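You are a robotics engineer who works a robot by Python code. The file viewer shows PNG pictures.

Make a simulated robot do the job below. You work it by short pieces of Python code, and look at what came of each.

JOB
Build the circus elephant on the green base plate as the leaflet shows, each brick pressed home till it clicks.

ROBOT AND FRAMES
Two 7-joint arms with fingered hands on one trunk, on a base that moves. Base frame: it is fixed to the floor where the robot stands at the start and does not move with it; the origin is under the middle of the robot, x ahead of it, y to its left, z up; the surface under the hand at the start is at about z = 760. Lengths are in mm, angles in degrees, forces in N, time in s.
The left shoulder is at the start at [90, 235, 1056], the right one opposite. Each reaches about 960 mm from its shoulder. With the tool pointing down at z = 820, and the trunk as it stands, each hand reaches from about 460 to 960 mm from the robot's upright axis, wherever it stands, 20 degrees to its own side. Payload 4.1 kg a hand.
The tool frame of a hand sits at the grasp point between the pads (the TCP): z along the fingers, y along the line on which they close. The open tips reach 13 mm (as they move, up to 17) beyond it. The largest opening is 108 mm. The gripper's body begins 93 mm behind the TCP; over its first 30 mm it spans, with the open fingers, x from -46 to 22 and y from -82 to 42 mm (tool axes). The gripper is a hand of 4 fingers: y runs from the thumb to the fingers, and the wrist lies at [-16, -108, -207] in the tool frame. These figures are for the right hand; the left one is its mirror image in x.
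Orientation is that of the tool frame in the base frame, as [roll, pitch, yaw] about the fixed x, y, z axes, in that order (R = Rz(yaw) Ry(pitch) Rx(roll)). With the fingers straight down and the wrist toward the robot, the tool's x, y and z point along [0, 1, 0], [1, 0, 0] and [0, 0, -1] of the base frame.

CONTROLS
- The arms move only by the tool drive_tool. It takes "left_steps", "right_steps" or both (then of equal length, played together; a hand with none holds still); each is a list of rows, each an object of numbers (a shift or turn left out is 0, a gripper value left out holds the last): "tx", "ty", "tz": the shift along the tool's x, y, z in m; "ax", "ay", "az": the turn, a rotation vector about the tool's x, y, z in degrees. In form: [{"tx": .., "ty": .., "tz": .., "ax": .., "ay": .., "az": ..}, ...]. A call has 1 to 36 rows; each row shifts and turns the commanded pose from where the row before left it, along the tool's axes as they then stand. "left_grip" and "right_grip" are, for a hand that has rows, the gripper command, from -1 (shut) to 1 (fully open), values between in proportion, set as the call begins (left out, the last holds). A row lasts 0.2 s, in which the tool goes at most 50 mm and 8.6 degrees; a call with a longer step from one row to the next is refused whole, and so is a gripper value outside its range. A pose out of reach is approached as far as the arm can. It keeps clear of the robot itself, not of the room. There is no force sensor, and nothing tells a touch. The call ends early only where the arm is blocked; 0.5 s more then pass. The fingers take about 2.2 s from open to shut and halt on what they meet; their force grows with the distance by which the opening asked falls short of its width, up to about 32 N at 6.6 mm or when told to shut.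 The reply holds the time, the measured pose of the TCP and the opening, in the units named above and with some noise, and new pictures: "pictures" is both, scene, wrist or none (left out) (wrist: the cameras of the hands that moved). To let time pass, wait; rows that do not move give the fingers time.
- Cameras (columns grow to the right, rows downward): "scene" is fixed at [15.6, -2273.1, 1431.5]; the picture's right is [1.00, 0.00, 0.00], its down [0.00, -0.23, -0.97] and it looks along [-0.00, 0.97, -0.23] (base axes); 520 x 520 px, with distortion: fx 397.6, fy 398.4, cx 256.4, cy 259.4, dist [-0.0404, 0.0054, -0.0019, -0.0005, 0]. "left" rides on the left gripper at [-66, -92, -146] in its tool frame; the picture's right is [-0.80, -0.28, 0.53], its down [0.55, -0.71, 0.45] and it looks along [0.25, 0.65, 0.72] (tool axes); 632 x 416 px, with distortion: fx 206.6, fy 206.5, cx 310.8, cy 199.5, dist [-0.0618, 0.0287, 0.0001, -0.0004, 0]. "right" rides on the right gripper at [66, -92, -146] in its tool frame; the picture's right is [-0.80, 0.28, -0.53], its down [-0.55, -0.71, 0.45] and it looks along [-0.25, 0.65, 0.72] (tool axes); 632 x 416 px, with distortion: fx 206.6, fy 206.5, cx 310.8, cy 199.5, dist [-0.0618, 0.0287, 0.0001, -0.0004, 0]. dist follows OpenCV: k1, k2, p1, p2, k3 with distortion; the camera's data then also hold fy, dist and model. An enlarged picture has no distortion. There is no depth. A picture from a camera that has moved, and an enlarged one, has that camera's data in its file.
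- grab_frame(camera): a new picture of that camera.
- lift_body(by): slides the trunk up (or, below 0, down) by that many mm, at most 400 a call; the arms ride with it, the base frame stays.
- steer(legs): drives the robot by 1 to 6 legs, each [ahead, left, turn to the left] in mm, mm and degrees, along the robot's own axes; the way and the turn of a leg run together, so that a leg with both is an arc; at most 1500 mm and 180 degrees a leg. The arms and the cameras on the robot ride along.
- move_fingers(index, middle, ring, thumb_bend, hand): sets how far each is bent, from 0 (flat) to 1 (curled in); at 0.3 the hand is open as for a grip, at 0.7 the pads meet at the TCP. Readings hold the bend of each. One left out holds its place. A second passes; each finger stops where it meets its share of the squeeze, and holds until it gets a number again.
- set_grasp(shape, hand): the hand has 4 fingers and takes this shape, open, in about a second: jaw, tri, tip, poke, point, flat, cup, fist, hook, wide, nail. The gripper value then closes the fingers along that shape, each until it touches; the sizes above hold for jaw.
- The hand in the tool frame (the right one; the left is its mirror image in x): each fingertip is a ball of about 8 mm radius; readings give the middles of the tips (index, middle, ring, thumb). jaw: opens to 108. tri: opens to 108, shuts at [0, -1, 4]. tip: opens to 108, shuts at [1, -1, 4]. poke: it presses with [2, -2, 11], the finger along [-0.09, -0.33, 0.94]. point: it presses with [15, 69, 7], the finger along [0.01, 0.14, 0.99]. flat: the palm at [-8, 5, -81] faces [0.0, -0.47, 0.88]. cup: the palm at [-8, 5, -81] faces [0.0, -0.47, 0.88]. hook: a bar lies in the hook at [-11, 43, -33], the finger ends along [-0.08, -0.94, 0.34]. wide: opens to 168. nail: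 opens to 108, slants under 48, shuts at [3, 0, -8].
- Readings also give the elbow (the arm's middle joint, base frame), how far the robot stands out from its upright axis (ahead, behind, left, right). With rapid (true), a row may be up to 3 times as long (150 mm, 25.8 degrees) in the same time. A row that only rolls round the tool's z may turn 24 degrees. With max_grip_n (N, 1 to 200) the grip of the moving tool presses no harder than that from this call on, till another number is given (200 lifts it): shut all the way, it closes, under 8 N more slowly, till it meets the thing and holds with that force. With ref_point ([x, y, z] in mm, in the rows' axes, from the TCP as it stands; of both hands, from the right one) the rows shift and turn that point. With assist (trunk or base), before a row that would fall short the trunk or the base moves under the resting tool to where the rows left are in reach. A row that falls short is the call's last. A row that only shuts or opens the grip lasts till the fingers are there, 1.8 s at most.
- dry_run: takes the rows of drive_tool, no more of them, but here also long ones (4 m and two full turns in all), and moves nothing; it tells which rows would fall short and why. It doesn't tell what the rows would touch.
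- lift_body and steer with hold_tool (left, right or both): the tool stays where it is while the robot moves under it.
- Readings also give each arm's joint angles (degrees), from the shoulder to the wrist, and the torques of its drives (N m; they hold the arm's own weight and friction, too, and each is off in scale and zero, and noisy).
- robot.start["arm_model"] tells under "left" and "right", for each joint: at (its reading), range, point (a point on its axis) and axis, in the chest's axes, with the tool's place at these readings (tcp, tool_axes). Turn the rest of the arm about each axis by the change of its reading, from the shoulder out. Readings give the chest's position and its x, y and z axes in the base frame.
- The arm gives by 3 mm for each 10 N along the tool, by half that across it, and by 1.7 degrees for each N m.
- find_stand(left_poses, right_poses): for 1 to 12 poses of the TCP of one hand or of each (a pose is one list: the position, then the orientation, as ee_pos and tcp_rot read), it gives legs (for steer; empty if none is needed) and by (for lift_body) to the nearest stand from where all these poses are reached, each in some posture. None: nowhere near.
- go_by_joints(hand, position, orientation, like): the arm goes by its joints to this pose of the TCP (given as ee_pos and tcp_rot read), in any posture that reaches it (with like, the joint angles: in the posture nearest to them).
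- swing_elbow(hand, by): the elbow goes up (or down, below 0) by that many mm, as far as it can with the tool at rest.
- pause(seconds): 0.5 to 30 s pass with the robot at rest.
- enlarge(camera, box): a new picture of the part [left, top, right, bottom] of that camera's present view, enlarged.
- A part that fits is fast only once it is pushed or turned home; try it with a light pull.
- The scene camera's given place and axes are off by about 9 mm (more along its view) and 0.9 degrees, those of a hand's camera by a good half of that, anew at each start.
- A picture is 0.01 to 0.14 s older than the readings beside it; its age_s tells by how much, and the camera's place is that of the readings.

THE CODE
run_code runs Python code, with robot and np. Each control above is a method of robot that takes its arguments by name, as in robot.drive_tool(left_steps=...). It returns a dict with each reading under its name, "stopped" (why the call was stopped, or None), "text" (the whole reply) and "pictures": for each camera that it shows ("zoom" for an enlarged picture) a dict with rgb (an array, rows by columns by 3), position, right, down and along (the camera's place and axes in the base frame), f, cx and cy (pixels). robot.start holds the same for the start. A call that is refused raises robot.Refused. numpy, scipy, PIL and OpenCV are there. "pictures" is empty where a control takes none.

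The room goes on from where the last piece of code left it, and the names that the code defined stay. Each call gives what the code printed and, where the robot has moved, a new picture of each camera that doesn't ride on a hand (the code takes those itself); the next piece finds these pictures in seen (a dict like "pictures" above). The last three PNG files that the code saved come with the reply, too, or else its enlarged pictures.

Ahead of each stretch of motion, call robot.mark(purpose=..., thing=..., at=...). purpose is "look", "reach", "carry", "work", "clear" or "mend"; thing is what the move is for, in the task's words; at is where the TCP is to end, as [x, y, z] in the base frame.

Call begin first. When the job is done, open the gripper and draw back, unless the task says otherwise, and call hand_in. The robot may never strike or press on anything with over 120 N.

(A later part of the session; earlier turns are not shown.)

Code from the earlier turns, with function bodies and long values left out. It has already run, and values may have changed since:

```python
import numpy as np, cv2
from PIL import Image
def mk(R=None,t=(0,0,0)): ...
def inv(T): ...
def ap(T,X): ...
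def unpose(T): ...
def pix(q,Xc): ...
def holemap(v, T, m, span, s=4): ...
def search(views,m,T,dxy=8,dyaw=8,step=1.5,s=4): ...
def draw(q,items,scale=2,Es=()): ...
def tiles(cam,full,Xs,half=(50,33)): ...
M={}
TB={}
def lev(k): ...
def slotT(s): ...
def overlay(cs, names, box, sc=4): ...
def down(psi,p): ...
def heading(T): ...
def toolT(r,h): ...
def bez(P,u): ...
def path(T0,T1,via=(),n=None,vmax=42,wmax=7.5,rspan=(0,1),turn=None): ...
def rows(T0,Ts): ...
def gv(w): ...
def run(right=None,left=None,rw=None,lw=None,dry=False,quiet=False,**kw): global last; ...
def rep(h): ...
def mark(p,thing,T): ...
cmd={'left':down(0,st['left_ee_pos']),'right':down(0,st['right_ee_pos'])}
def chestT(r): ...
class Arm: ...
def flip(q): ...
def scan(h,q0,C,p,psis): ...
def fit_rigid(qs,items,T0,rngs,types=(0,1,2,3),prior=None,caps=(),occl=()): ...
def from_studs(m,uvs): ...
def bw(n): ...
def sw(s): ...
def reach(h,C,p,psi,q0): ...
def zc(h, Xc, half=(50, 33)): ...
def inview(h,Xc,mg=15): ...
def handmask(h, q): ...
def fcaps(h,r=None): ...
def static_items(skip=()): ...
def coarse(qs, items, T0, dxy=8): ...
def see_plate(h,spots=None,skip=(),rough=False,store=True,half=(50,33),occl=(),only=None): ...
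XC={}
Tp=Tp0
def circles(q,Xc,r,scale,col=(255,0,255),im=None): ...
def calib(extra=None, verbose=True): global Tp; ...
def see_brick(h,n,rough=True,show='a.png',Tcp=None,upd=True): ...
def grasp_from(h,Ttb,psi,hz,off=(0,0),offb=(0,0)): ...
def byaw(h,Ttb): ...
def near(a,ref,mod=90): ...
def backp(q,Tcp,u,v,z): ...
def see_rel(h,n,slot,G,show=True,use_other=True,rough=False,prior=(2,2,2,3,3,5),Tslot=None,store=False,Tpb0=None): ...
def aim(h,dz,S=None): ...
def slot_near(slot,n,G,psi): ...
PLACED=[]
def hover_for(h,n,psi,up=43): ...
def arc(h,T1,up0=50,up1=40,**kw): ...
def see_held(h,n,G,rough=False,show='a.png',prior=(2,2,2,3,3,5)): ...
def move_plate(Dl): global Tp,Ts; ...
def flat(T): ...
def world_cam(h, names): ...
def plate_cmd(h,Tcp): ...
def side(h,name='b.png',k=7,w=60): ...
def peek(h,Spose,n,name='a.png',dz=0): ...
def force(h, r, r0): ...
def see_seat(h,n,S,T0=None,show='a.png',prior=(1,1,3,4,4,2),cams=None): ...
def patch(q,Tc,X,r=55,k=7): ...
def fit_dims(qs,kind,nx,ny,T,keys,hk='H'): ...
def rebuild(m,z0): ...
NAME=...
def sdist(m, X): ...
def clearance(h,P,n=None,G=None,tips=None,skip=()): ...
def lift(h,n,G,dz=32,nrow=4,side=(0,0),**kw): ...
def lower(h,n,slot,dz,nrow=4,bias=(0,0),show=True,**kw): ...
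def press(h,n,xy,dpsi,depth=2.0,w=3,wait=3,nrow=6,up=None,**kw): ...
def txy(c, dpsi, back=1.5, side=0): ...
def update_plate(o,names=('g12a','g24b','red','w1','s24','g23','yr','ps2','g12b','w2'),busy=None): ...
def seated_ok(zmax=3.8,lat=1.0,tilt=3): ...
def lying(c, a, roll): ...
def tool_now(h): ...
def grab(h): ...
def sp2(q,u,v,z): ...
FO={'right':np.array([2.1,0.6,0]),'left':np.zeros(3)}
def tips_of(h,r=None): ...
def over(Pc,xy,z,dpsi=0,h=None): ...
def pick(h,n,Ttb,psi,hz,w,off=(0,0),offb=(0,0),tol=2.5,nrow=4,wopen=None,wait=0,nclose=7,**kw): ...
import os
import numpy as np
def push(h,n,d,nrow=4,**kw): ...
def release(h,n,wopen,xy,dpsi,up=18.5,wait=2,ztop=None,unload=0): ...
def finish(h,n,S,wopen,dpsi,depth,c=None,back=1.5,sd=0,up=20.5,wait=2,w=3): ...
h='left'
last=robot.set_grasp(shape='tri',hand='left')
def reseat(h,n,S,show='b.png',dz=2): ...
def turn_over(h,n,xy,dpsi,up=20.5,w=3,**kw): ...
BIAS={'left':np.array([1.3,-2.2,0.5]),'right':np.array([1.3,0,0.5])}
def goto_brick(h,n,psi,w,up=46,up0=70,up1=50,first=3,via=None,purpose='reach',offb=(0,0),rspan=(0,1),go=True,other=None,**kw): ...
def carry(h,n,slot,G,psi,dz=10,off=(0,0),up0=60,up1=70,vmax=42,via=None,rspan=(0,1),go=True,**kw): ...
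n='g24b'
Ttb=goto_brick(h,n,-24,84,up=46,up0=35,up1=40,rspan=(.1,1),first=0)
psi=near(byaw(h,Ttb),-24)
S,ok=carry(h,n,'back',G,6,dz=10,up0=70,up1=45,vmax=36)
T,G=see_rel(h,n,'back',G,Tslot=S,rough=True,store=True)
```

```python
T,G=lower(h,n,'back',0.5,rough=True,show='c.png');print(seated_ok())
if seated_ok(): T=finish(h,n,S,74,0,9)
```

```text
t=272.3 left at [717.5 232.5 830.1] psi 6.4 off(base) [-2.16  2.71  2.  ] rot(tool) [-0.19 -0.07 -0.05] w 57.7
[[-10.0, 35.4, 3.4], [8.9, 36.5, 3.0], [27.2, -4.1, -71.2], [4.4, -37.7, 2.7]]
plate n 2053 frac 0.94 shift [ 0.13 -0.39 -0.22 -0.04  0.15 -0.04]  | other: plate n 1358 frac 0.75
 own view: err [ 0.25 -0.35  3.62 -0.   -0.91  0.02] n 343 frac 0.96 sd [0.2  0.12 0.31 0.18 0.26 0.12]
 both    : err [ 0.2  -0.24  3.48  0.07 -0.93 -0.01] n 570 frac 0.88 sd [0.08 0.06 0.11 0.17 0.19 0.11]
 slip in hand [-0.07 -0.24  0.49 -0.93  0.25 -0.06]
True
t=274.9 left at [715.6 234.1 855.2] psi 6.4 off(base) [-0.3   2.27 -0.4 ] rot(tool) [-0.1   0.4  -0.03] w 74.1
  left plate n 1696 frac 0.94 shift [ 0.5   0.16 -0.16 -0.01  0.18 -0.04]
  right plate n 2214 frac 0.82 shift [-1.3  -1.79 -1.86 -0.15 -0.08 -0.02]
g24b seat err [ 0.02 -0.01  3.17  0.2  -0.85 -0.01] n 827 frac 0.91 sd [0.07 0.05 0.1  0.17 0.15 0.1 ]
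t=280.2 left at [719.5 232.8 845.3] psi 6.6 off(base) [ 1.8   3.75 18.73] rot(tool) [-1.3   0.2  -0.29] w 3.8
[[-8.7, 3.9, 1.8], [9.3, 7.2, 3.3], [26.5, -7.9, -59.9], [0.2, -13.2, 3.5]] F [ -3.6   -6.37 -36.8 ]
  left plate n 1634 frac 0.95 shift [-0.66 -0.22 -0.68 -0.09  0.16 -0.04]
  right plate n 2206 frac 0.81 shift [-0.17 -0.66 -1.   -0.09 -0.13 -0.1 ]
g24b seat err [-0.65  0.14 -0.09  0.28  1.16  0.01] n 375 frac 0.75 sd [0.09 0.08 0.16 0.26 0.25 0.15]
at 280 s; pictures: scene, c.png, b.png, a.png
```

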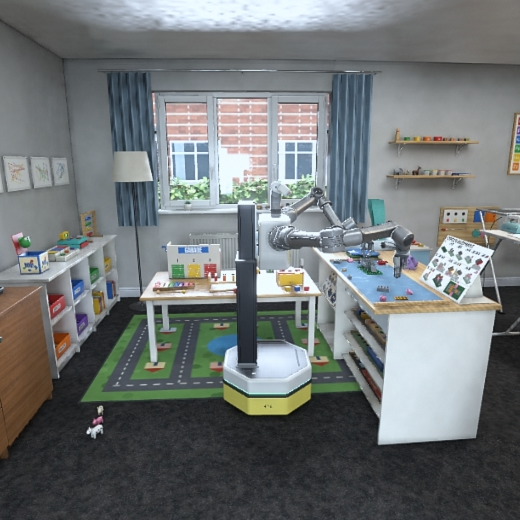

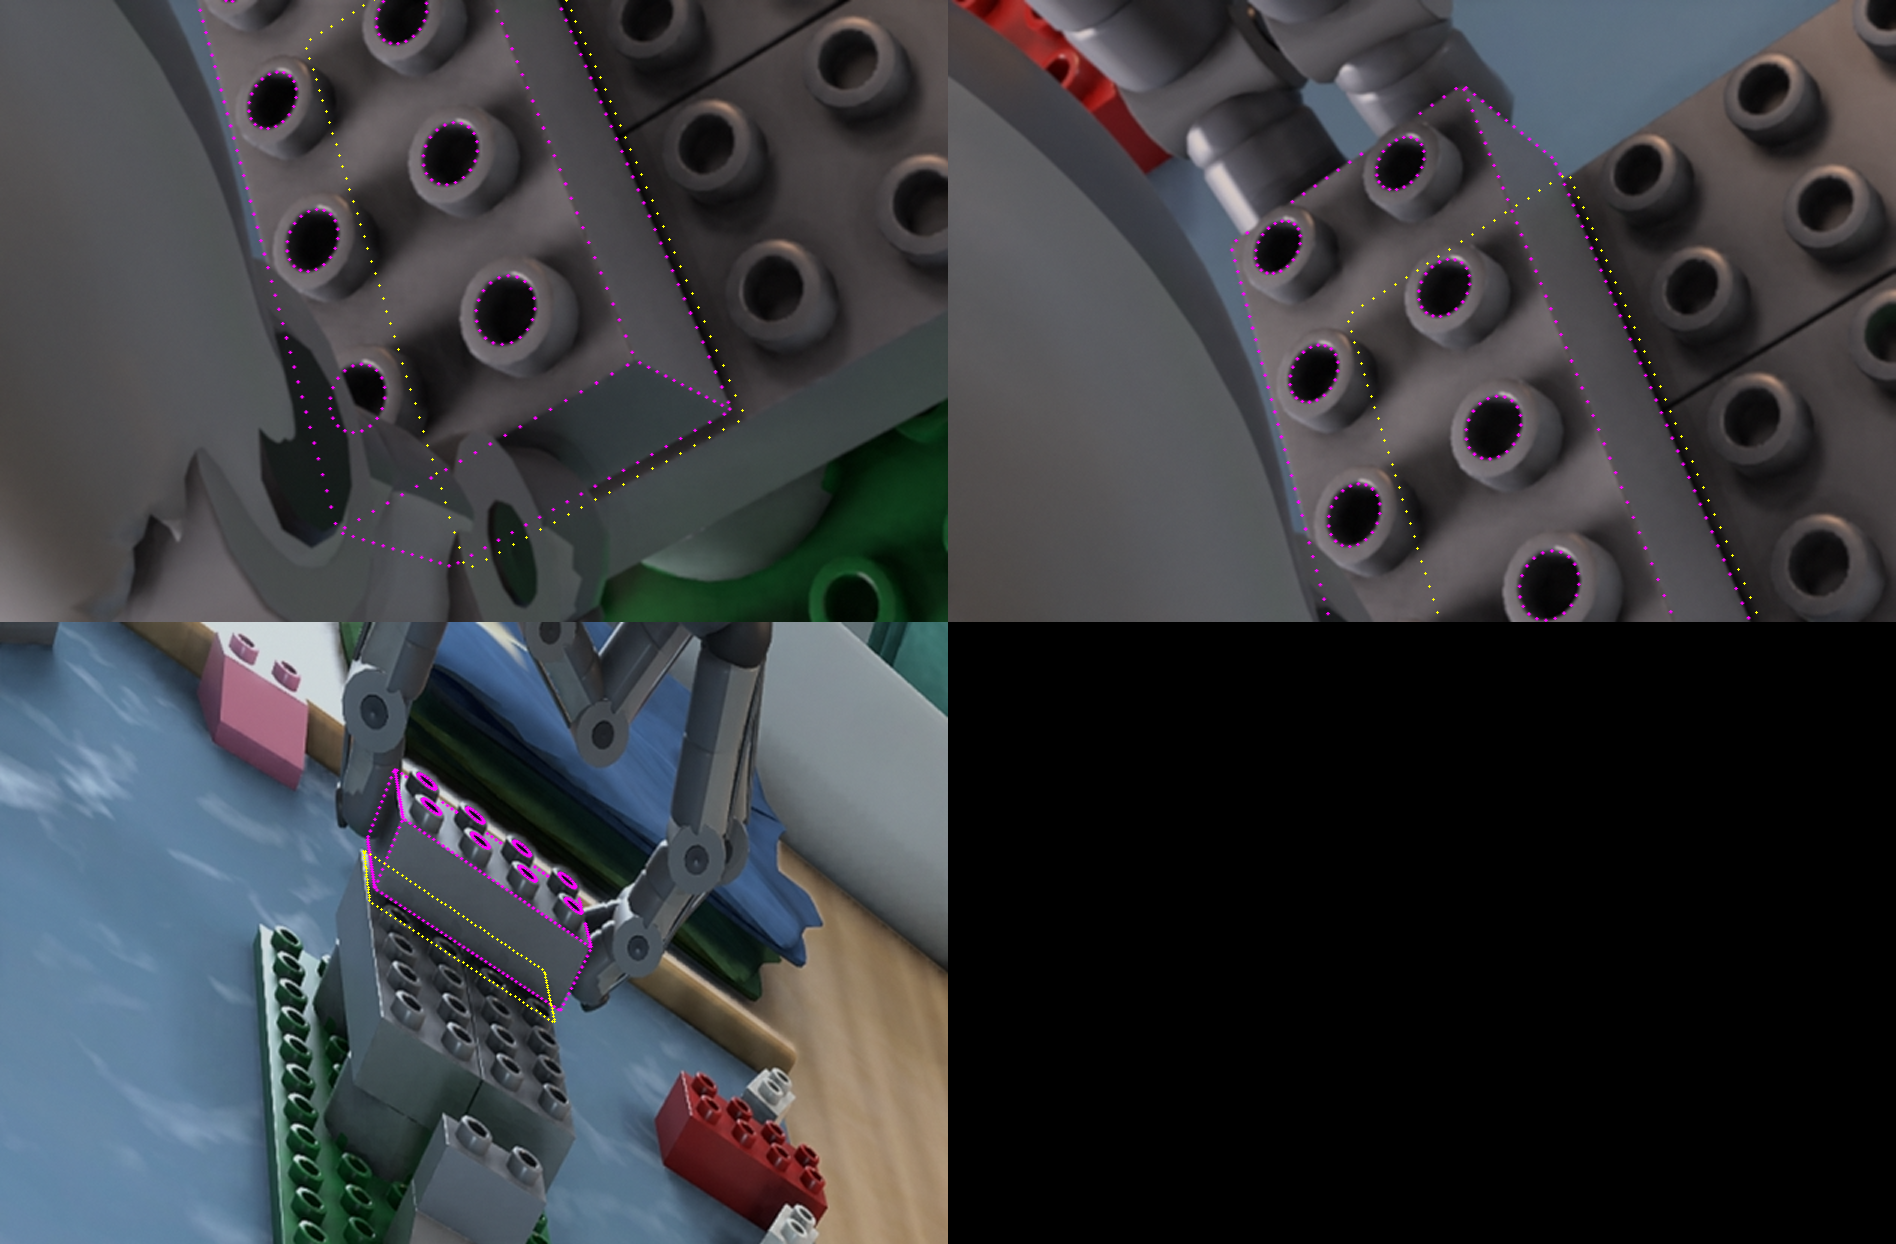

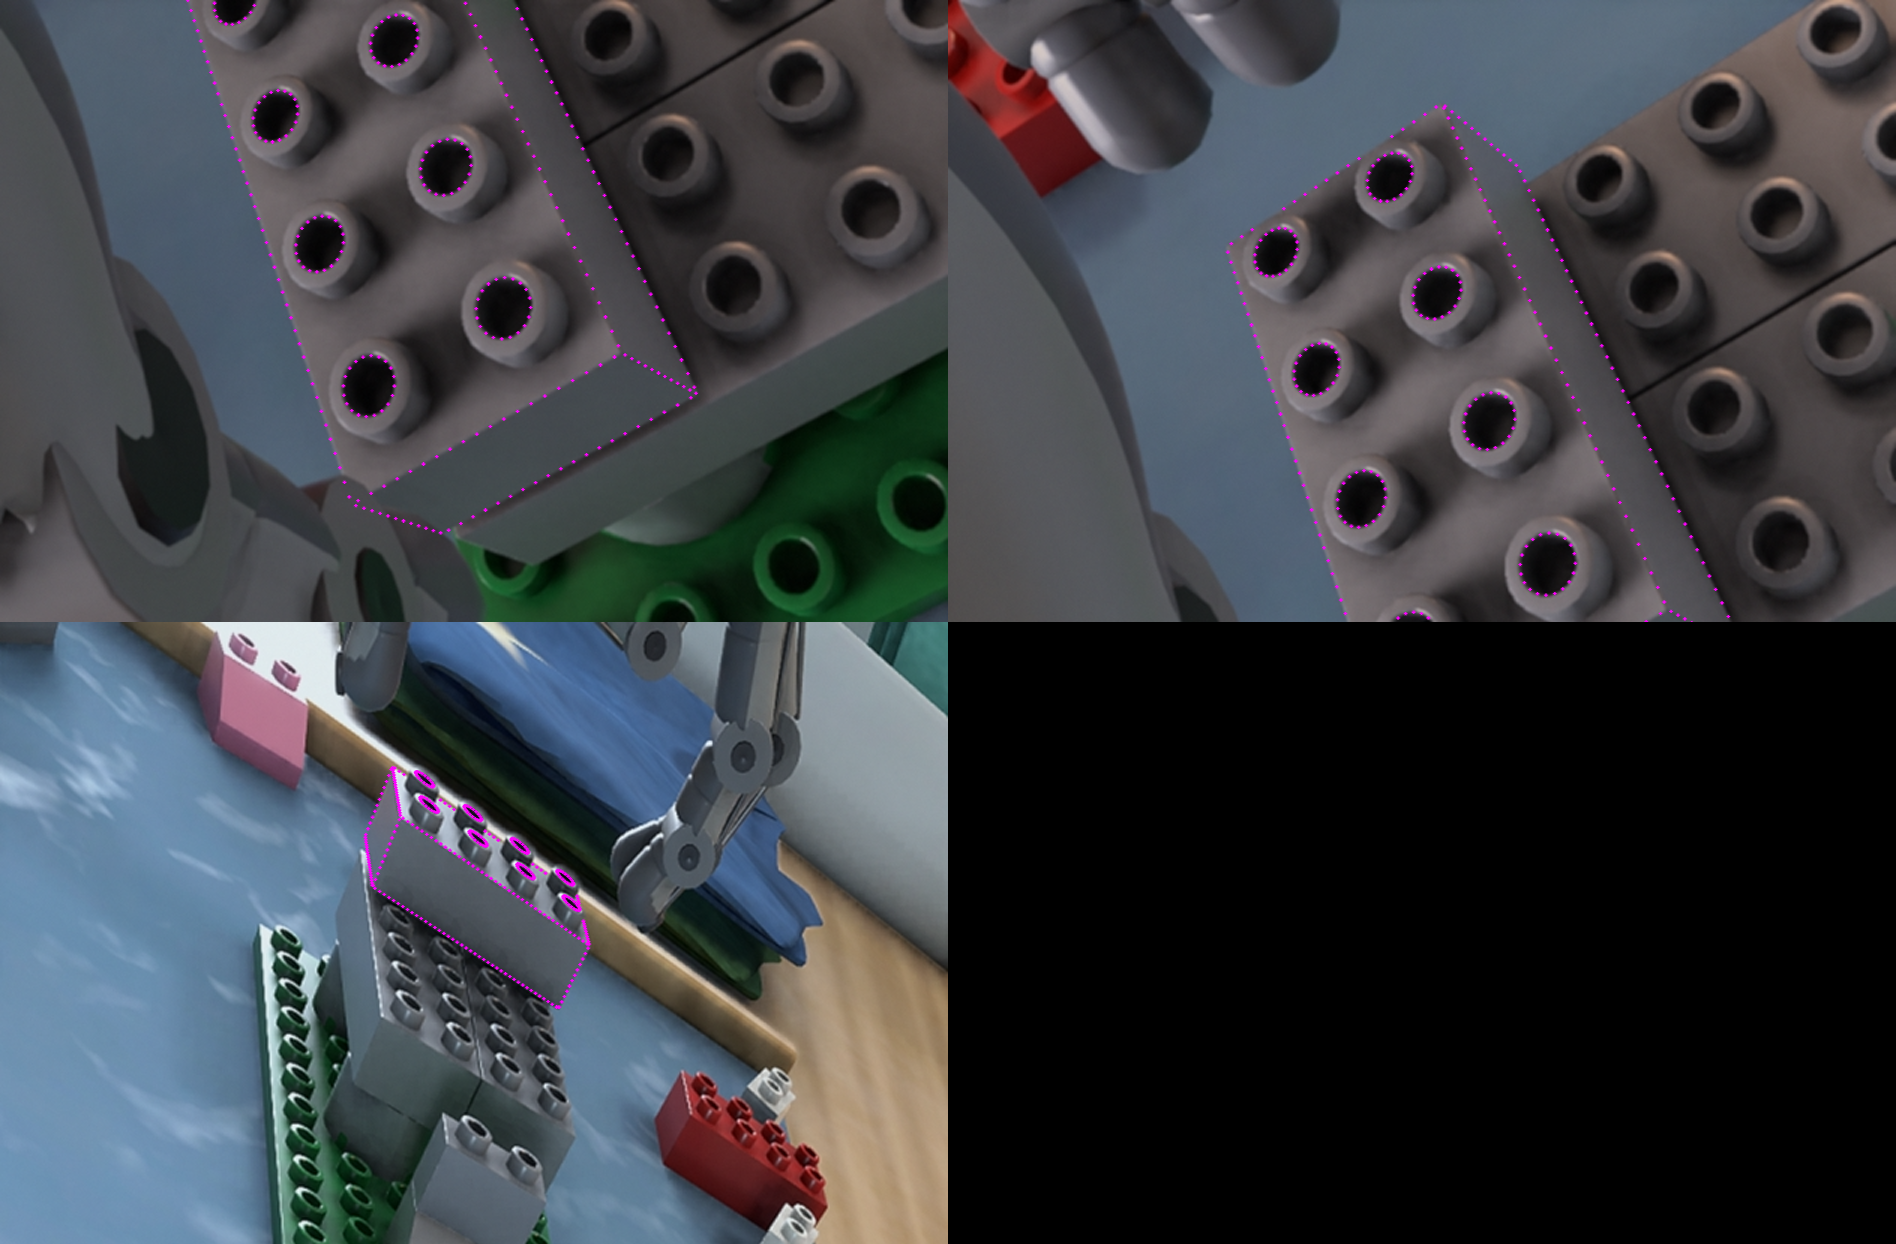

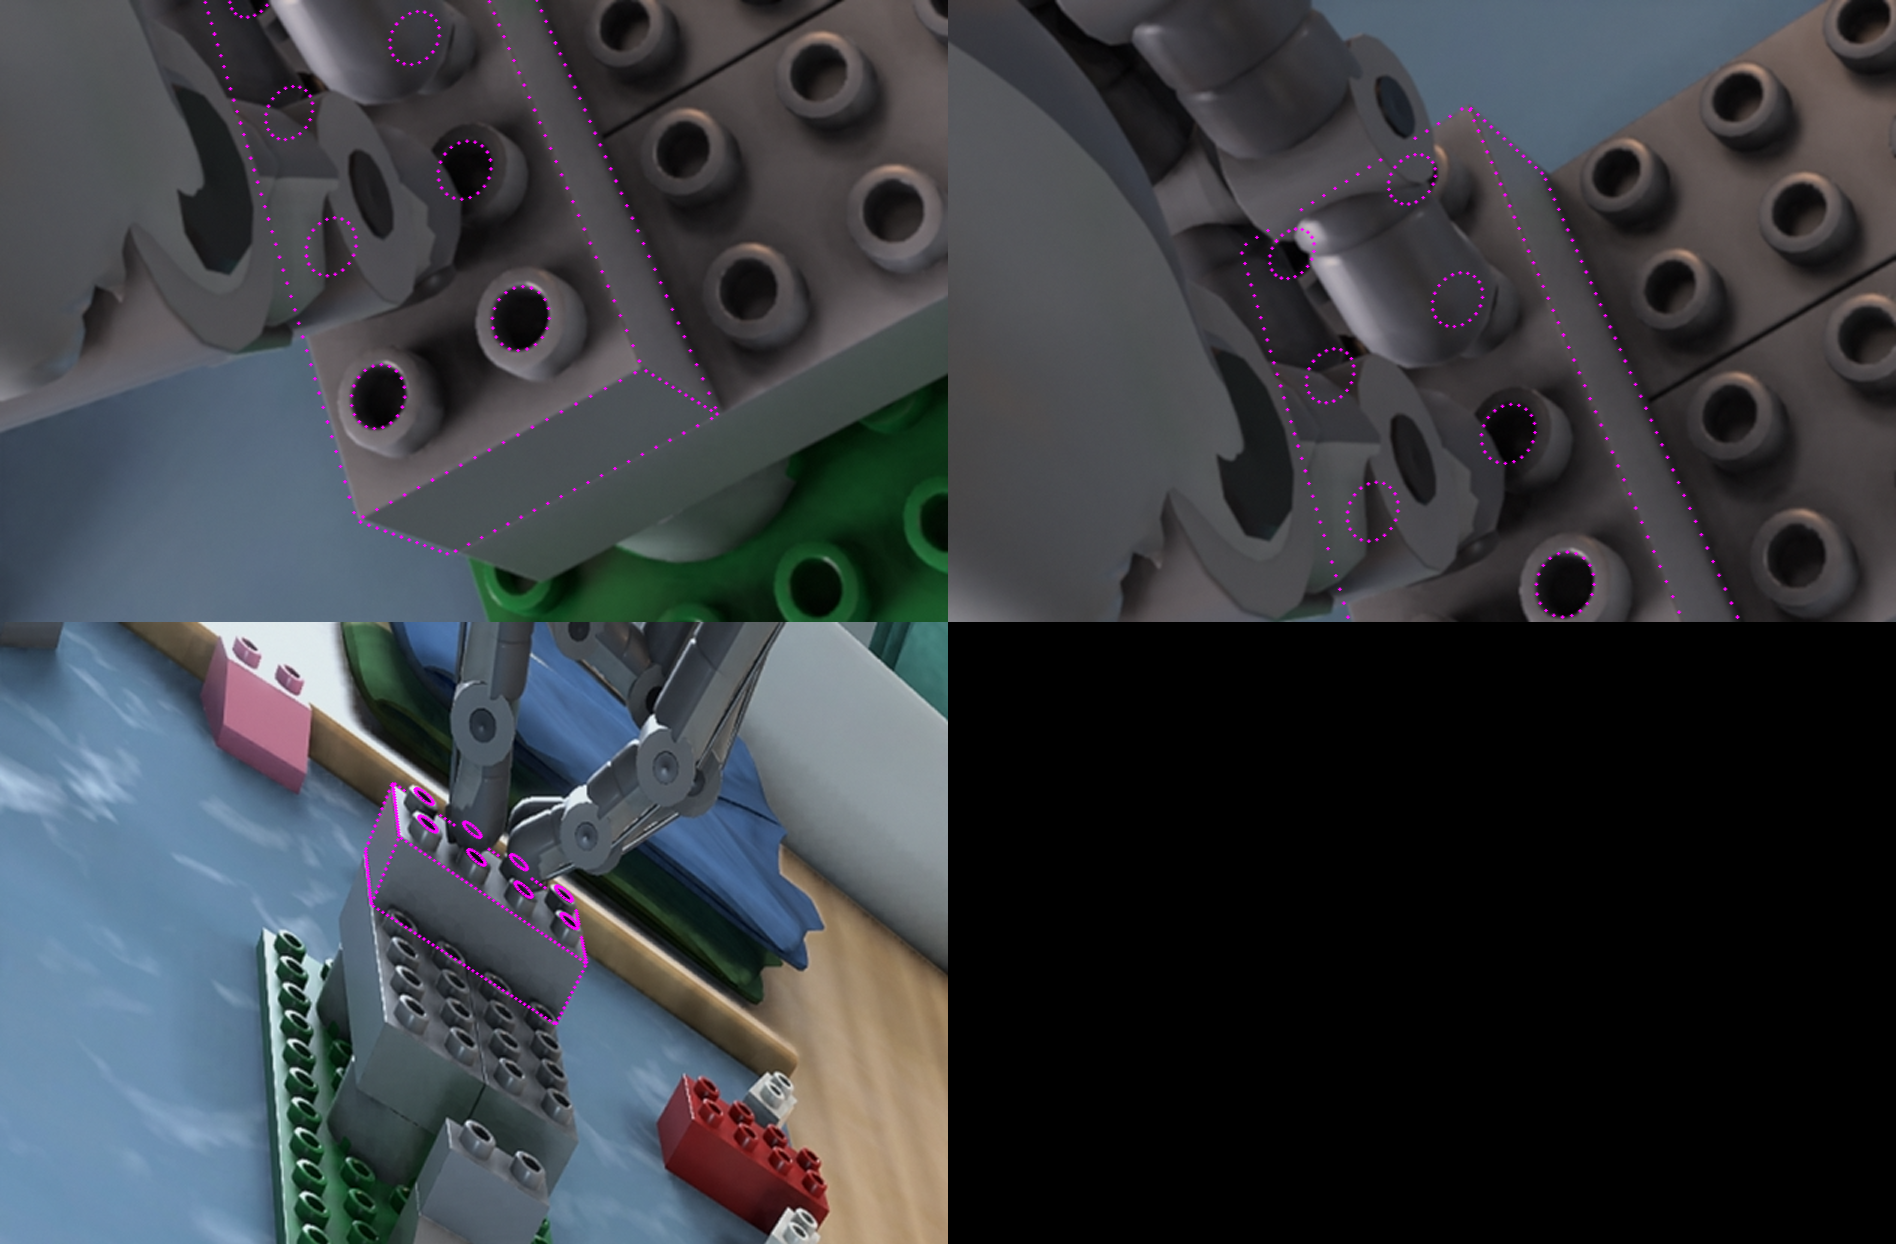

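```python
PLACED.append(n);TB[n]=S
def small(name='a.png',k=0.6):
    im=Image.open(name);im.resize((int(im.width*k),int(im.height*k)),Image.LANCZOS).save(name)
n='red';print(unpose(Tp@TB[n]))
Ttb=goto_brick(h,n,4,84,up=46,up0=55,up1=50,rspan=(.1,1),first=2);small()
T_=see_seat(h,'g24b',TB['g24b'],show=None,cams=('right',))
```

```text
[855.93 318.75 767.63   0.06   0.     4.14]
8 every row is in reach
tip-g24b:-11 tip-g24b:2 tip-g24b:20 tip-g24b:25 - - tip-red:25 tip-red:12
t=283.6 left at [854.6 319.2 812.9] psi 4.2 off(base) [-1.93  2.7  -1.23] rot(tool) [ 0.2 -0.  -0.2] w 83.5
[[-8.6, 48.8, 4.8], [9.8, 50.1, 5.3], [26.5, -7.9, -59.9], [6.2, -49.1, 3.2]]
red n 547 rms 0.44 frac 0.98 vs predicted [-0.11 -0.38 -0.91 -0.    0.1  -0.  ] sd [0.12 0.09 0.23 0.14 0.15 0.1 ]
brick in tool [  -0.94    2.07   45.93 -179.96    0.04   90.09]
  right plate n 2213 frac 0.82 shift [-0.11 -2.09 -1.65 -0.13 -0.13 -0.03]
g24b seat err [ 0.13  0.23 -0.22  0.32 -0.15 -0.35] n 297 frac 0.92 sd [0.28 0.92 0.3  0.52 0.33 0.62]
at 284 s; pictures: scene, a.png
```

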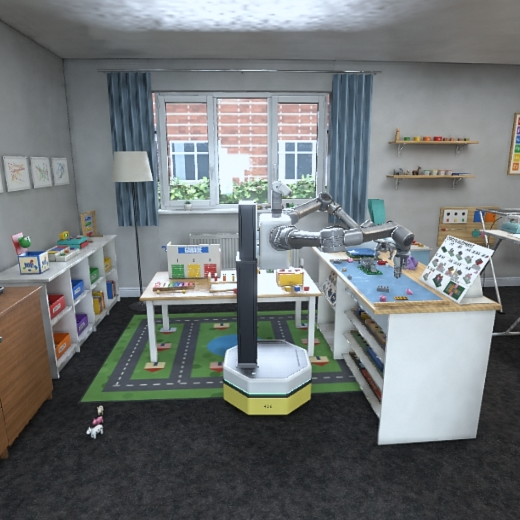

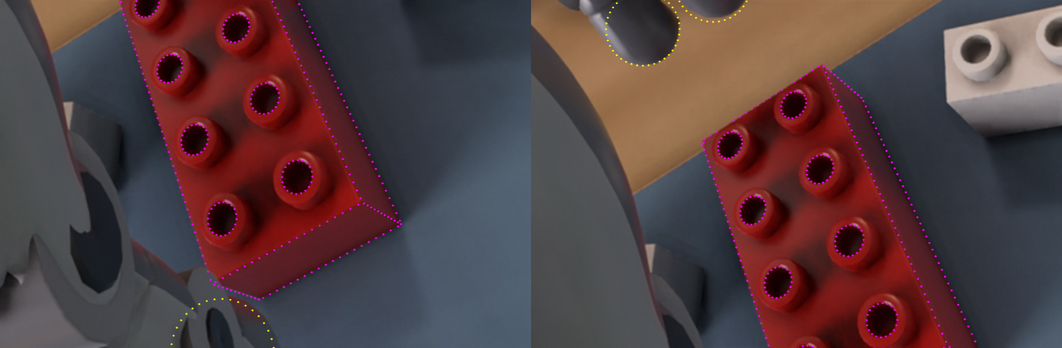

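```python
def tidy(keep=('a.png',),k=0.6):
    for f in ('a.png','b.png','c.png'):
        if os.path.exists(f):
            if f in keep: small(f,k)
            else: os.remove(f)
psi=near(byaw(h,Ttb),4);print(psi)
G,ok=pick(h,n,Ttb,psi,16,54,off=(-2.2,0),nrow=4,nclose=5,max_grip_n=14);print(ok)
if ok: G,ok=lift(h,n,G,34,side=(-2,0));print(ok)
S,_=carry(h,n,'red',G,6,dz=11,off=(3.5,0),up0=90,up1=70,go=False);tidy()
```

```text
3.9124147022551488
t=284.8 left at [856.8 317.2 783.9] psi 3.7 off(base) [-1.31  3.74 -0.3 ] rot(tool) [0.1  0.   0.21] w 83.5
red n 387 rms 0.49 frac 0.99 vs predicted [ 0.86 -0.17 -0.43 -0.03  0.06  0.01] sd [0.16 0.09 0.26 0.14 0.14 0.1 ]
brick in tool [  1.54  -0.05  16.47 179.96   0.03  89.61] off [-0.66 -0.75  0.47] [[-8.6, 48.8, 4.8], [9.8, 50.1, 5.3], [26.5, -7.9, -59.9], [6.2, -49.1, 3.2]]
t=287.9 left at [855.3 316.8 783.8] psi 3.7 off(base) [-2.26  3.9  -0.02] rot(tool) [0.1  0.   0.21] w 58.5
[[-8.9, 37.7, 3.6], [9.2, 37.3, 4.3], [27.6, -3.9, -71.4], [4.8, -37.1, 2.6]]
red in tool [  1.87   0.65  15.09 179.52  -0.26  89.03] n 329 frac 0.99 slip [ 0.1  -0.2   1.   -0.44  0.29  0.59]
True
t=289.2 left at [853.2 317.2 819. ] psi 3.7 off(base) [-2.36  4.3   1.18] rot(tool) [0.1  0.   0.21] w 58.2
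[[-9.7, 36.6, 4.0], [9.2, 37.3, 4.3], [27.6, -3.9, -71.4], [4.8, -37.1, 2.6]]
red in tool [  1.68   0.49  15.03 179.36  -0.19  89.41] n 333 frac 1.00 slip [-0.17 -0.18  0.06 -0.17 -0.06 -0.38]
True
8 psi 5.8 every row is in reach
clearance on the way - - - - - - g24b:7 g24b:4
at 289 s; pictures: scene, a.png
```

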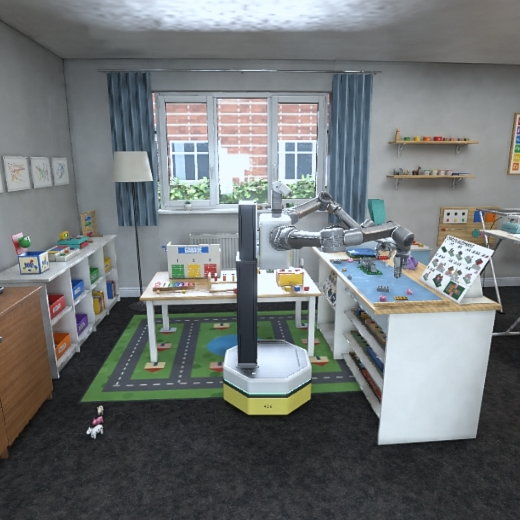

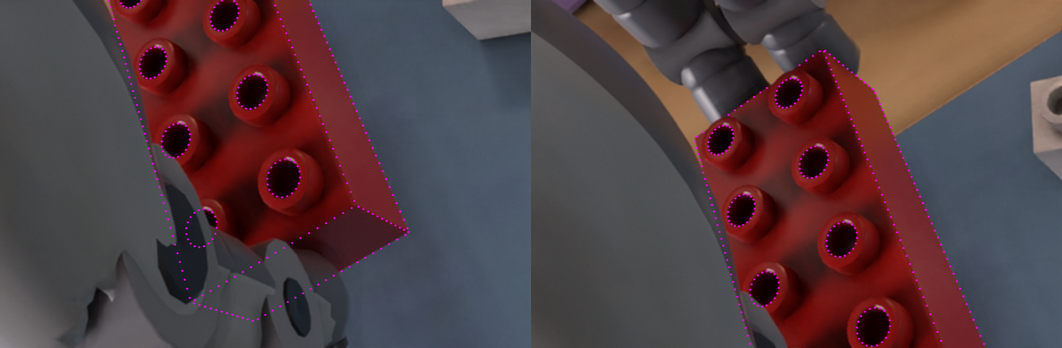

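```python
S=slot_near('red',n,G,6);p0=cmd[h][:3,3];p1=(Tp@mk(t=[3.5,0,11])@S@inv(G))[:3,3]
S,ok=carry(h,n,'red',G,6,dz=11,off=(3.5,0),via=[p0+[0,0,90],p1+[20,-25,75],p1+[2,-14,45]],vmax=36)
T,G=see_rel(h,n,'red',G,Tslot=S,rough=True,store=True);tidy()
```

```text
10 psi 5.8 every row is in reach
clearance on the way - - - - - - - - g24b:8 g24b:4
t=291.7 left at [720.8 196.2 837.2] psi 5.5 off(base) [-2.48  3.42 -1.02] rot(tool) [ 0.08 -0.    0.32] w 58.2
[[-9.7, 36.6, 4.0], [9.2, 37.3, 4.3], [27.6, -3.9, -71.4], [4.8, -37.1, 2.6]]
plate n 1940 frac 0.90 shift [ 0.19 -0.38 -0.25 -0.02  0.17 -0.06]  | other: plate n 1208 frac 0.68
 own view: err [ 2.63 -0.62 11.32 -0.08 -0.58 -0.18] n 333 frac 0.99 sd [0.25 0.14 0.37 0.19 0.3  0.14]
 both    : err [ 2.61 -0.58 11.28 -0.03 -0.57 -0.19] n 518 frac 0.84 sd [0.09 0.06 0.11 0.17 0.21 0.12]
 slip in hand [-0.06 -0.22  0.01 -0.44  0.02 -0.09]
at 292 s; pictures: scene, a.png
```

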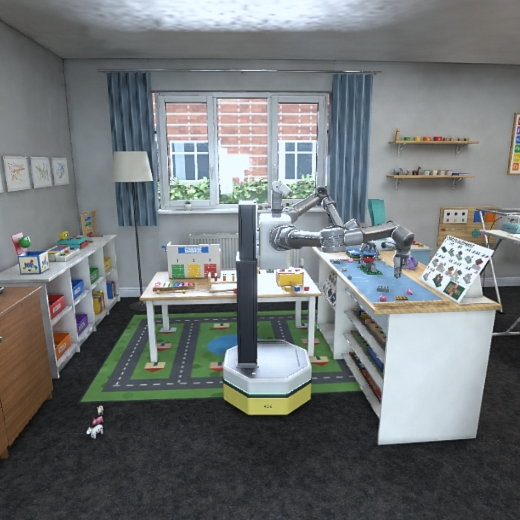

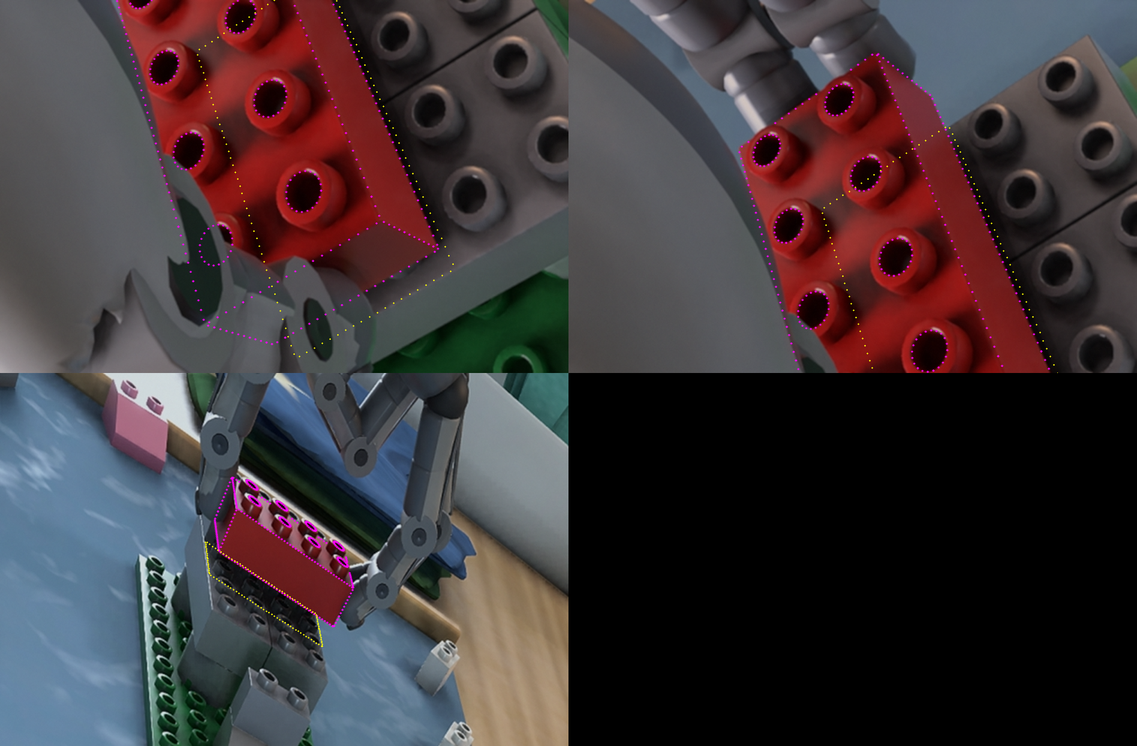

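```python
T,G=lower(h,n,'red',0.5,rough=True,show='c.png');print(seated_ok())
if seated_ok(): T=finish(h,n,S,74,0,9);tidy()
```

```text
t=293.0 left at [722.1 198.8 830.6] psi 6.1 off(base) [-1.47  3.48  3.17] rot(tool) [ 0.11  0.02 -0.09] w 58.4
[[-9.7, 36.6, 4.0], [9.2, 37.3, 4.3], [27.6, -3.9, -71.4], [4.8, -37.1, 2.6]]
plate n 1870 frac 0.91 shift [ 0.05 -0.54 -0.18 -0.1   0.23  0.03]  | other: plate n 1348 frac 0.83
 own view: err [ 0.23 -0.4   3.55 -0.07 -0.01  0.05] n 319 frac 0.97 sd [0.23 0.14 0.35 0.19 0.29 0.14]
 both    : err [ 0.16 -0.28  3.37 -0.01 -0.03  0.03] n 557 frac 0.91 sd [0.09 0.06 0.11 0.17 0.21 0.12]
 slip in hand [-0.06  0.19  0.4   0.02  0.06 -0.15]
True
t=295.5 left at [718.2 201.2 854.6] psi 6.0 off(base) [-1.48  1.2  -0.96] rot(tool) [0.1  0.1  0.44] w 75.6
  left plate n 1484 frac 0.90 shift [ 0.48 -0.14 -0.38 -0.13  0.18 -0.04]
  right plate n 2154 frac 0.86 shift [-0.19 -1.18 -1.9  -0.06 -0.17 -0.14]
red seat err [ 0.03 -0.14  3.18 -0.06  0.25  0.1 ] n 857 frac 0.93 sd [0.07 0.05 0.1  0.17 0.16 0.09]
t=301.0 left at [723.4 200.4 845.7] psi 6.7 off(base) [ 1.43  2.66 18.83] rot(tool) [-1.5  -0.1   0.03] w 4.5
[[-8.6, 4.1, 3.3], [10.1, 7.6, 1.8], [26.6, -8.2, -59.8], [-0.4, -13.1, 4.1]] F [ -2.08  -6.77 -40.27]
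  left plate n 1370 frac 0.90 shift [ 0.59  0.13 -0.26 -0.01  0.13 -0.02]
  right plate n 2014 frac 0.86 shift [-1.87 -0.76 -0.69 -0.04 -0.08 -0.1 ]
red seat err [ 0.    0.1  -0.18  0.18 -0.05 -0.12] n 431 frac 0.91 sd [0.07 0.07 0.15 0.21 0.21 0.14]
at 301 s; pictures: scene, a.png
```

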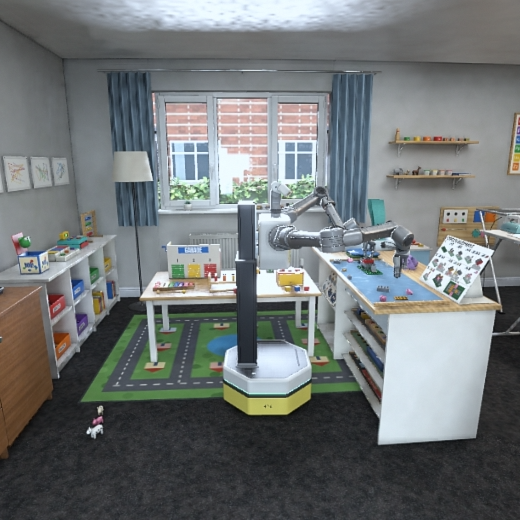

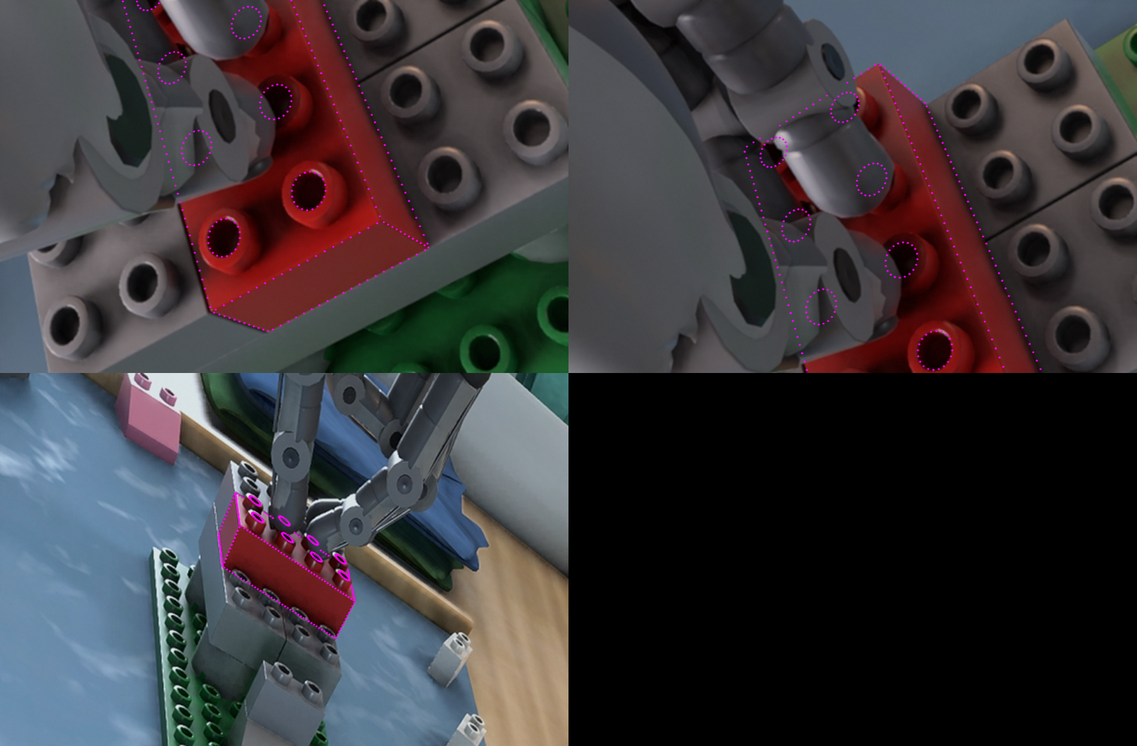

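```python
PLACED.append(n);TB[n]=S
n='g12b';print(unpose(Tp@TB[n]))
Ttb=goto_brick(h,n,5,36,up=46,up0=60,up1=60,rspan=(.1,1),first=2);tidy()
```

```text
[557.58 -11.56 767.32   0.     0.06 -85.12]
10 every row is in reach
tip-red:-11 tip-red:4 - - - - - - - tip-g12b:12
t=304.0 left at [555.1 -11.1 812.3] psi 5.1 off(base) [-3.08  2.72 -1.52] rot(tool) [ 0.1  0.1 -0.1] w 32.6
[[-9.2, 26.2, 4.1], [8.8, 26.2, 5.0], [26.6, -8.2, -59.8], [1.7, -26.3, 4.0]]
g12b n 123 rms 0.36 frac 0.90 vs predicted [ 0.33 -0.44 -0.09 -0.03 -0.    0.14] sd [0.24 0.32 0.6  0.19 0.18 0.38]
brick in tool [  -1.33    1.82   44.98 -179.91    0.05 -179.94]
at 304 s; pictures: scene, a.png
```

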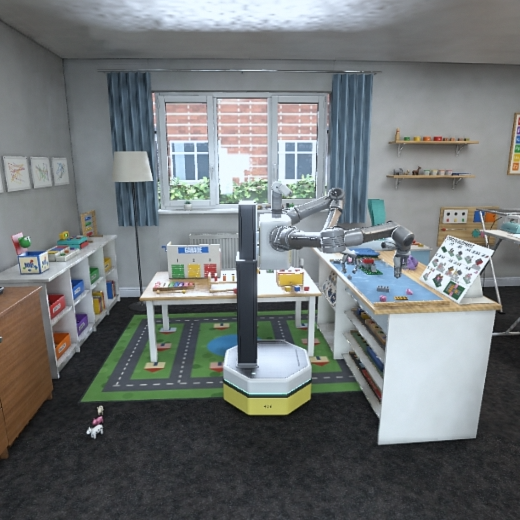

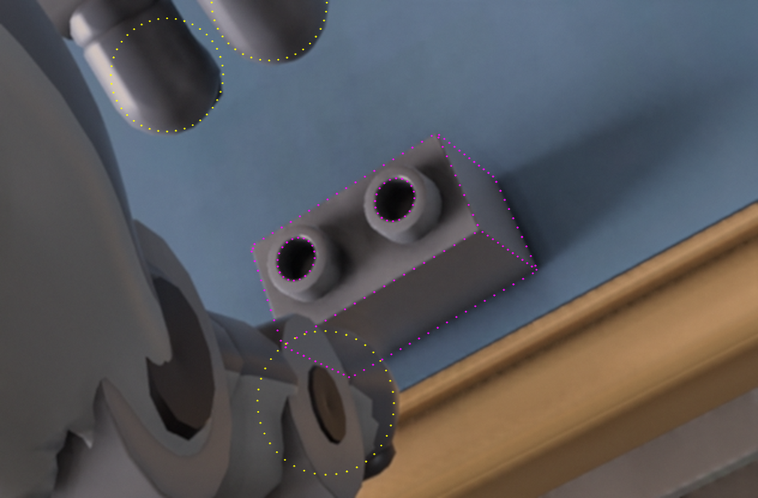

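```python
grab(h);Tcb=inv(XC[h])@Ttb
q=zc(h,ap(Tcb,[0,0,10]),(75,49));im=draw(q,[(M[n],Tcb,(255,0,255))],1.6)
for yy in (20,30,40):
    sg=-np.sign((Ttb[:3,:3]@[0,1,0])[1])
    for z,col in ((0,(255,255,0)),(10,(0,255,255))):
        for u,v in pix(q,ap(Tcb,[[x,sg*yy,z] for x in np.arange(-60,61,2.)])): cv2.circle(im,(int(u*1.6),int(v*1.6)),1,col,-1)
Image.fromarray(im).save('a.png')
grab('right');Tr=inv(tool_now('right')@XC['right'])@tool_now('left')@Ttb
print(inview('right',Tr[:3,3]))
q=zc('right',ap(Tr,[0,0,10]));im=draw(q,[(M[n],Tr,(255,0,255))],1.6)
for yy in (20,30,40):
    for z,col in ((0,(255,255,0)),):
        for u,v in pix(q,ap(Tr,[[x,sg*yy,z] for x in np.arange(-60,61,2.)])): cv2.circle(im,(int(u*1.6),int(v*1.6)),1,col,-1)
Image.fromarray(im).save('b.png')
```

```text
True
at 304 s; pictures: a.png, b.png
```

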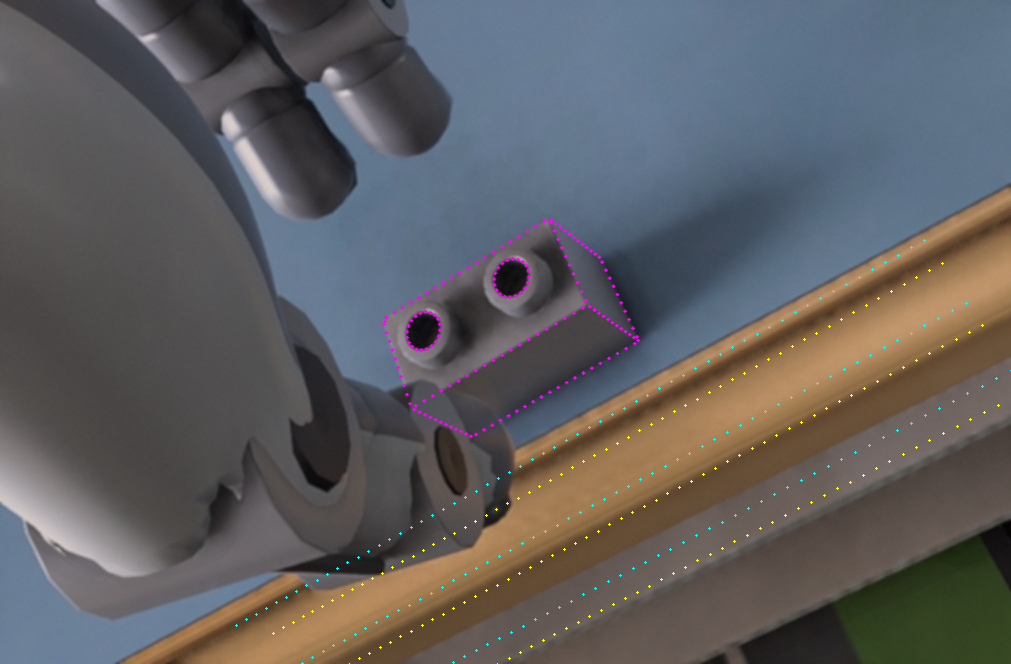

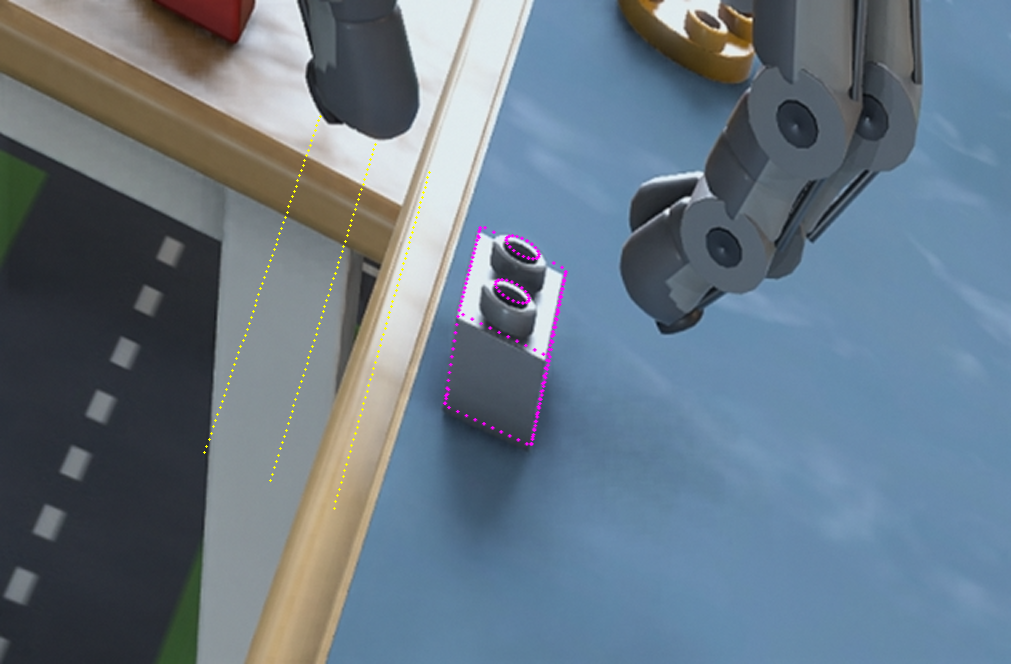

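```python
psi=near(byaw(h,Ttb),5);print(psi)
G,ok=pick(h,n,Ttb,psi,16,7,nrow=4,nclose=5,max_grip_n=10);print(ok)
if ok: G,ok=lift(h,n,G,32,side=(5,4));print(ok)
if ok:
    S,ok=carry(h,n,'tr2',G,-84,dz=10,up0=60,up1=45,rspan=(0,.9))
    T,G=see_rel(h,n,'tr2',G,Tslot=S,rough=True,store=True)
tidy()
```

```text
4.944772046809561
t=305.1 left at [556.7 -12.9 783.7] psi 5.1 off(base) [-2.71  2.15 -1.14] rot(tool) [ 0.2   0.1  -0.16] w 32.6
g12b n 117 rms 0.31 frac 0.94 vs predicted [ 0.91 -0.58  0.16 -0.04 -0.03 -0.01] sd [0.25 0.34 0.57 0.18 0.18 0.35]
brick in tool [   0.09    0.43   16.36 -179.84   -0.04 -179.99] off [ 0.09 -0.27  0.36] [[-9.2, 26.2, 4.1], [8.8, 26.2, 5.0], [26.6, -8.2, -59.8], [1.7, -26.3, 4.0]]
t=307.4 left at [556.5 -13.  784.1] psi 5.1 off(base) [-2.91  2.05 -0.74] rot(tool) [ 0.1  -0.   -0.16] w 11.1
[[-10.4, 14.1, 3.9], [9.1, 14.2, 4.2], [27.1, -3.8, -71.1], [0.0, -12.8, 3.3]]
g12b in tool [   0.42    0.85   16.44  178.81   -1.05 -179.92] n 63 frac 0.80 slip [-0.34  0.42 -0.08 -1.34  1.02 -0.06]
True
t=308.7 left at [562.7  -8.1 816.5] psi 5.1 off(base) [-1.71  2.95 -0.34] rot(tool) [ 0.2  -0.   -0.16] w 10.5
[[-10.4, 14.1, 3.9], [9.1, 14.2, 4.2], [27.1, -3.8, -71.1], [0.0, -12.8, 3.3]]
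g12b in tool [  0.51   0.55  16.41 178.65  -1.41 179.96] n 74 frac 0.93 slip [-0.08 -0.3   0.02 -0.17  0.35  0.13]
True
15 psi -83.6 every row is in reach
clearance on the way - - - - - - - - - - - - - g12a:21 g12a:7
t=312.4 left at [732.8 114.6 836.9] psi -83.7 off(base) [-0.05  2.97 -1.63] rot(tool) [0.2  0.2  0.04] w 12.4
[[-9.3, 13.1, 3.6], [9.1, 12.6, 4.0], [27.1, -3.8, -71.1], [0.5, -14.0, 2.9]]
plate n 1829 frac 0.99 shift [ 0.14  0.08 -0.21  0.22  0.04  0.  ]  | other: plate n 1424 frac 0.90
 own view: err [-2.25 -0.43 10.36 -2.18  0.62  0.76] n 67 frac 0.86 sd [0.35 0.63 0.99 0.73 0.48 0.54]
 both    : err [-2.19 -0.4  10.19 -2.26  0.75  0.79] n 100 frac 0.88 sd [0.12 0.2  0.26 0.65 0.4  0.54]
 slip in hand [ 0.55 -0.2   0.08 -0.6  -2.28  0.77]
at 312 s; pictures: scene, a.png
```

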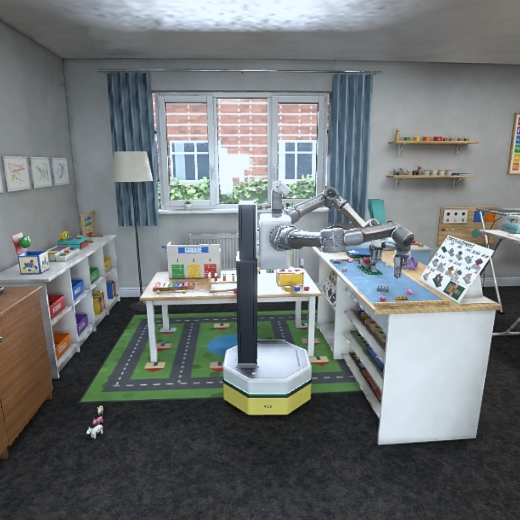

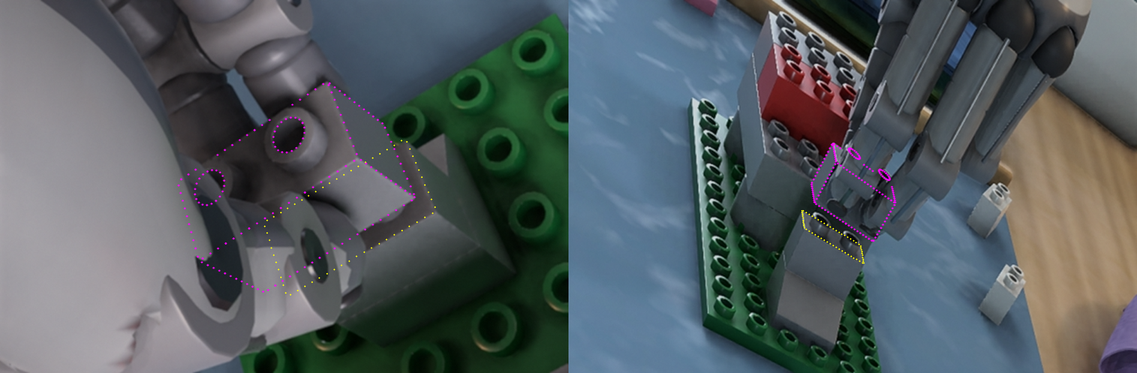

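```python
T,G=lower(h,n,'tr2',1.0,rough=True,show='b.png');print(seated_ok())
if seated_ok():
    push(h,n,10)
    T,G2=see_rel(h,n,'tr2',G,Tslot=S,rough=False,Tpb0=mk(t=[0,0,0.5])@S)
    tidy(k=.8)
```

```text
t=313.7 left at [731.4 111.7 829.8] psi -84.3 off(base) [-1.44  2.08  0.47] rot(tool) [ 0.22  0.24 -0.16] w 12.6
[[-9.3, 12.3, 4.0], [9.1, 12.6, 4.0], [27.1, -3.8, -71.1], [0.5, -14.0, 2.9]]
plate n 1735 frac 0.98 shift [ 0.46 -0.1  -0.41  0.19  0.05 -0.1 ]  | other: plate n 1336 frac 0.90
 own view: err [-0.01  0.12  2.76  0.21  1.54 -0.47] n 66 frac 0.87 sd [0.4  0.64 0.97 0.81 0.48 0.58]
 both    : err [-0.07  0.12  2.77  0.21  1.68 -0.38] n 91 frac 0.84 sd [0.14 0.25 0.33 0.72 0.41 0.57]
 slip in hand [ 0.14 -0.59  0.4  -1.68  0.2  -0.64]
True
t=315.0 left at [732.2 111.6 824.4] psi -84.3 off(base) [-0.64  1.98  5.07] rot(tool) [ 0.02  0.44 -0.15] w 13.3
[[-10.6, 13.4, 2.4], [9.1, 12.6, 4.0], [27.1, -3.8, -71.1], [0.5, -14.0, 2.9]] F [ 0.63 -0.08 -9.24]
plate n 1679 frac 0.98 shift [ 1.82  0.31 -0.14  0.31  0.04 -0.07]  | other: plate n 1298 frac 0.88
 own view: err [-0.8  -0.35  0.37 -0.59  0.75 -0.55] n 66 frac 0.81 sd [0.38 0.66 0.96 0.87 0.48 0.64]
 both    : err [-0.61 -0.15 -0.27 -0.76  1.29 -0.29] n 77 frac 0.81 sd [0.29 0.49 0.7  0.81 0.48 0.66]
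 slip in hand [ 0.35 -0.62  2.69  0.25 -1.02  0.06]
at 315 s; pictures: scene, a.png
```

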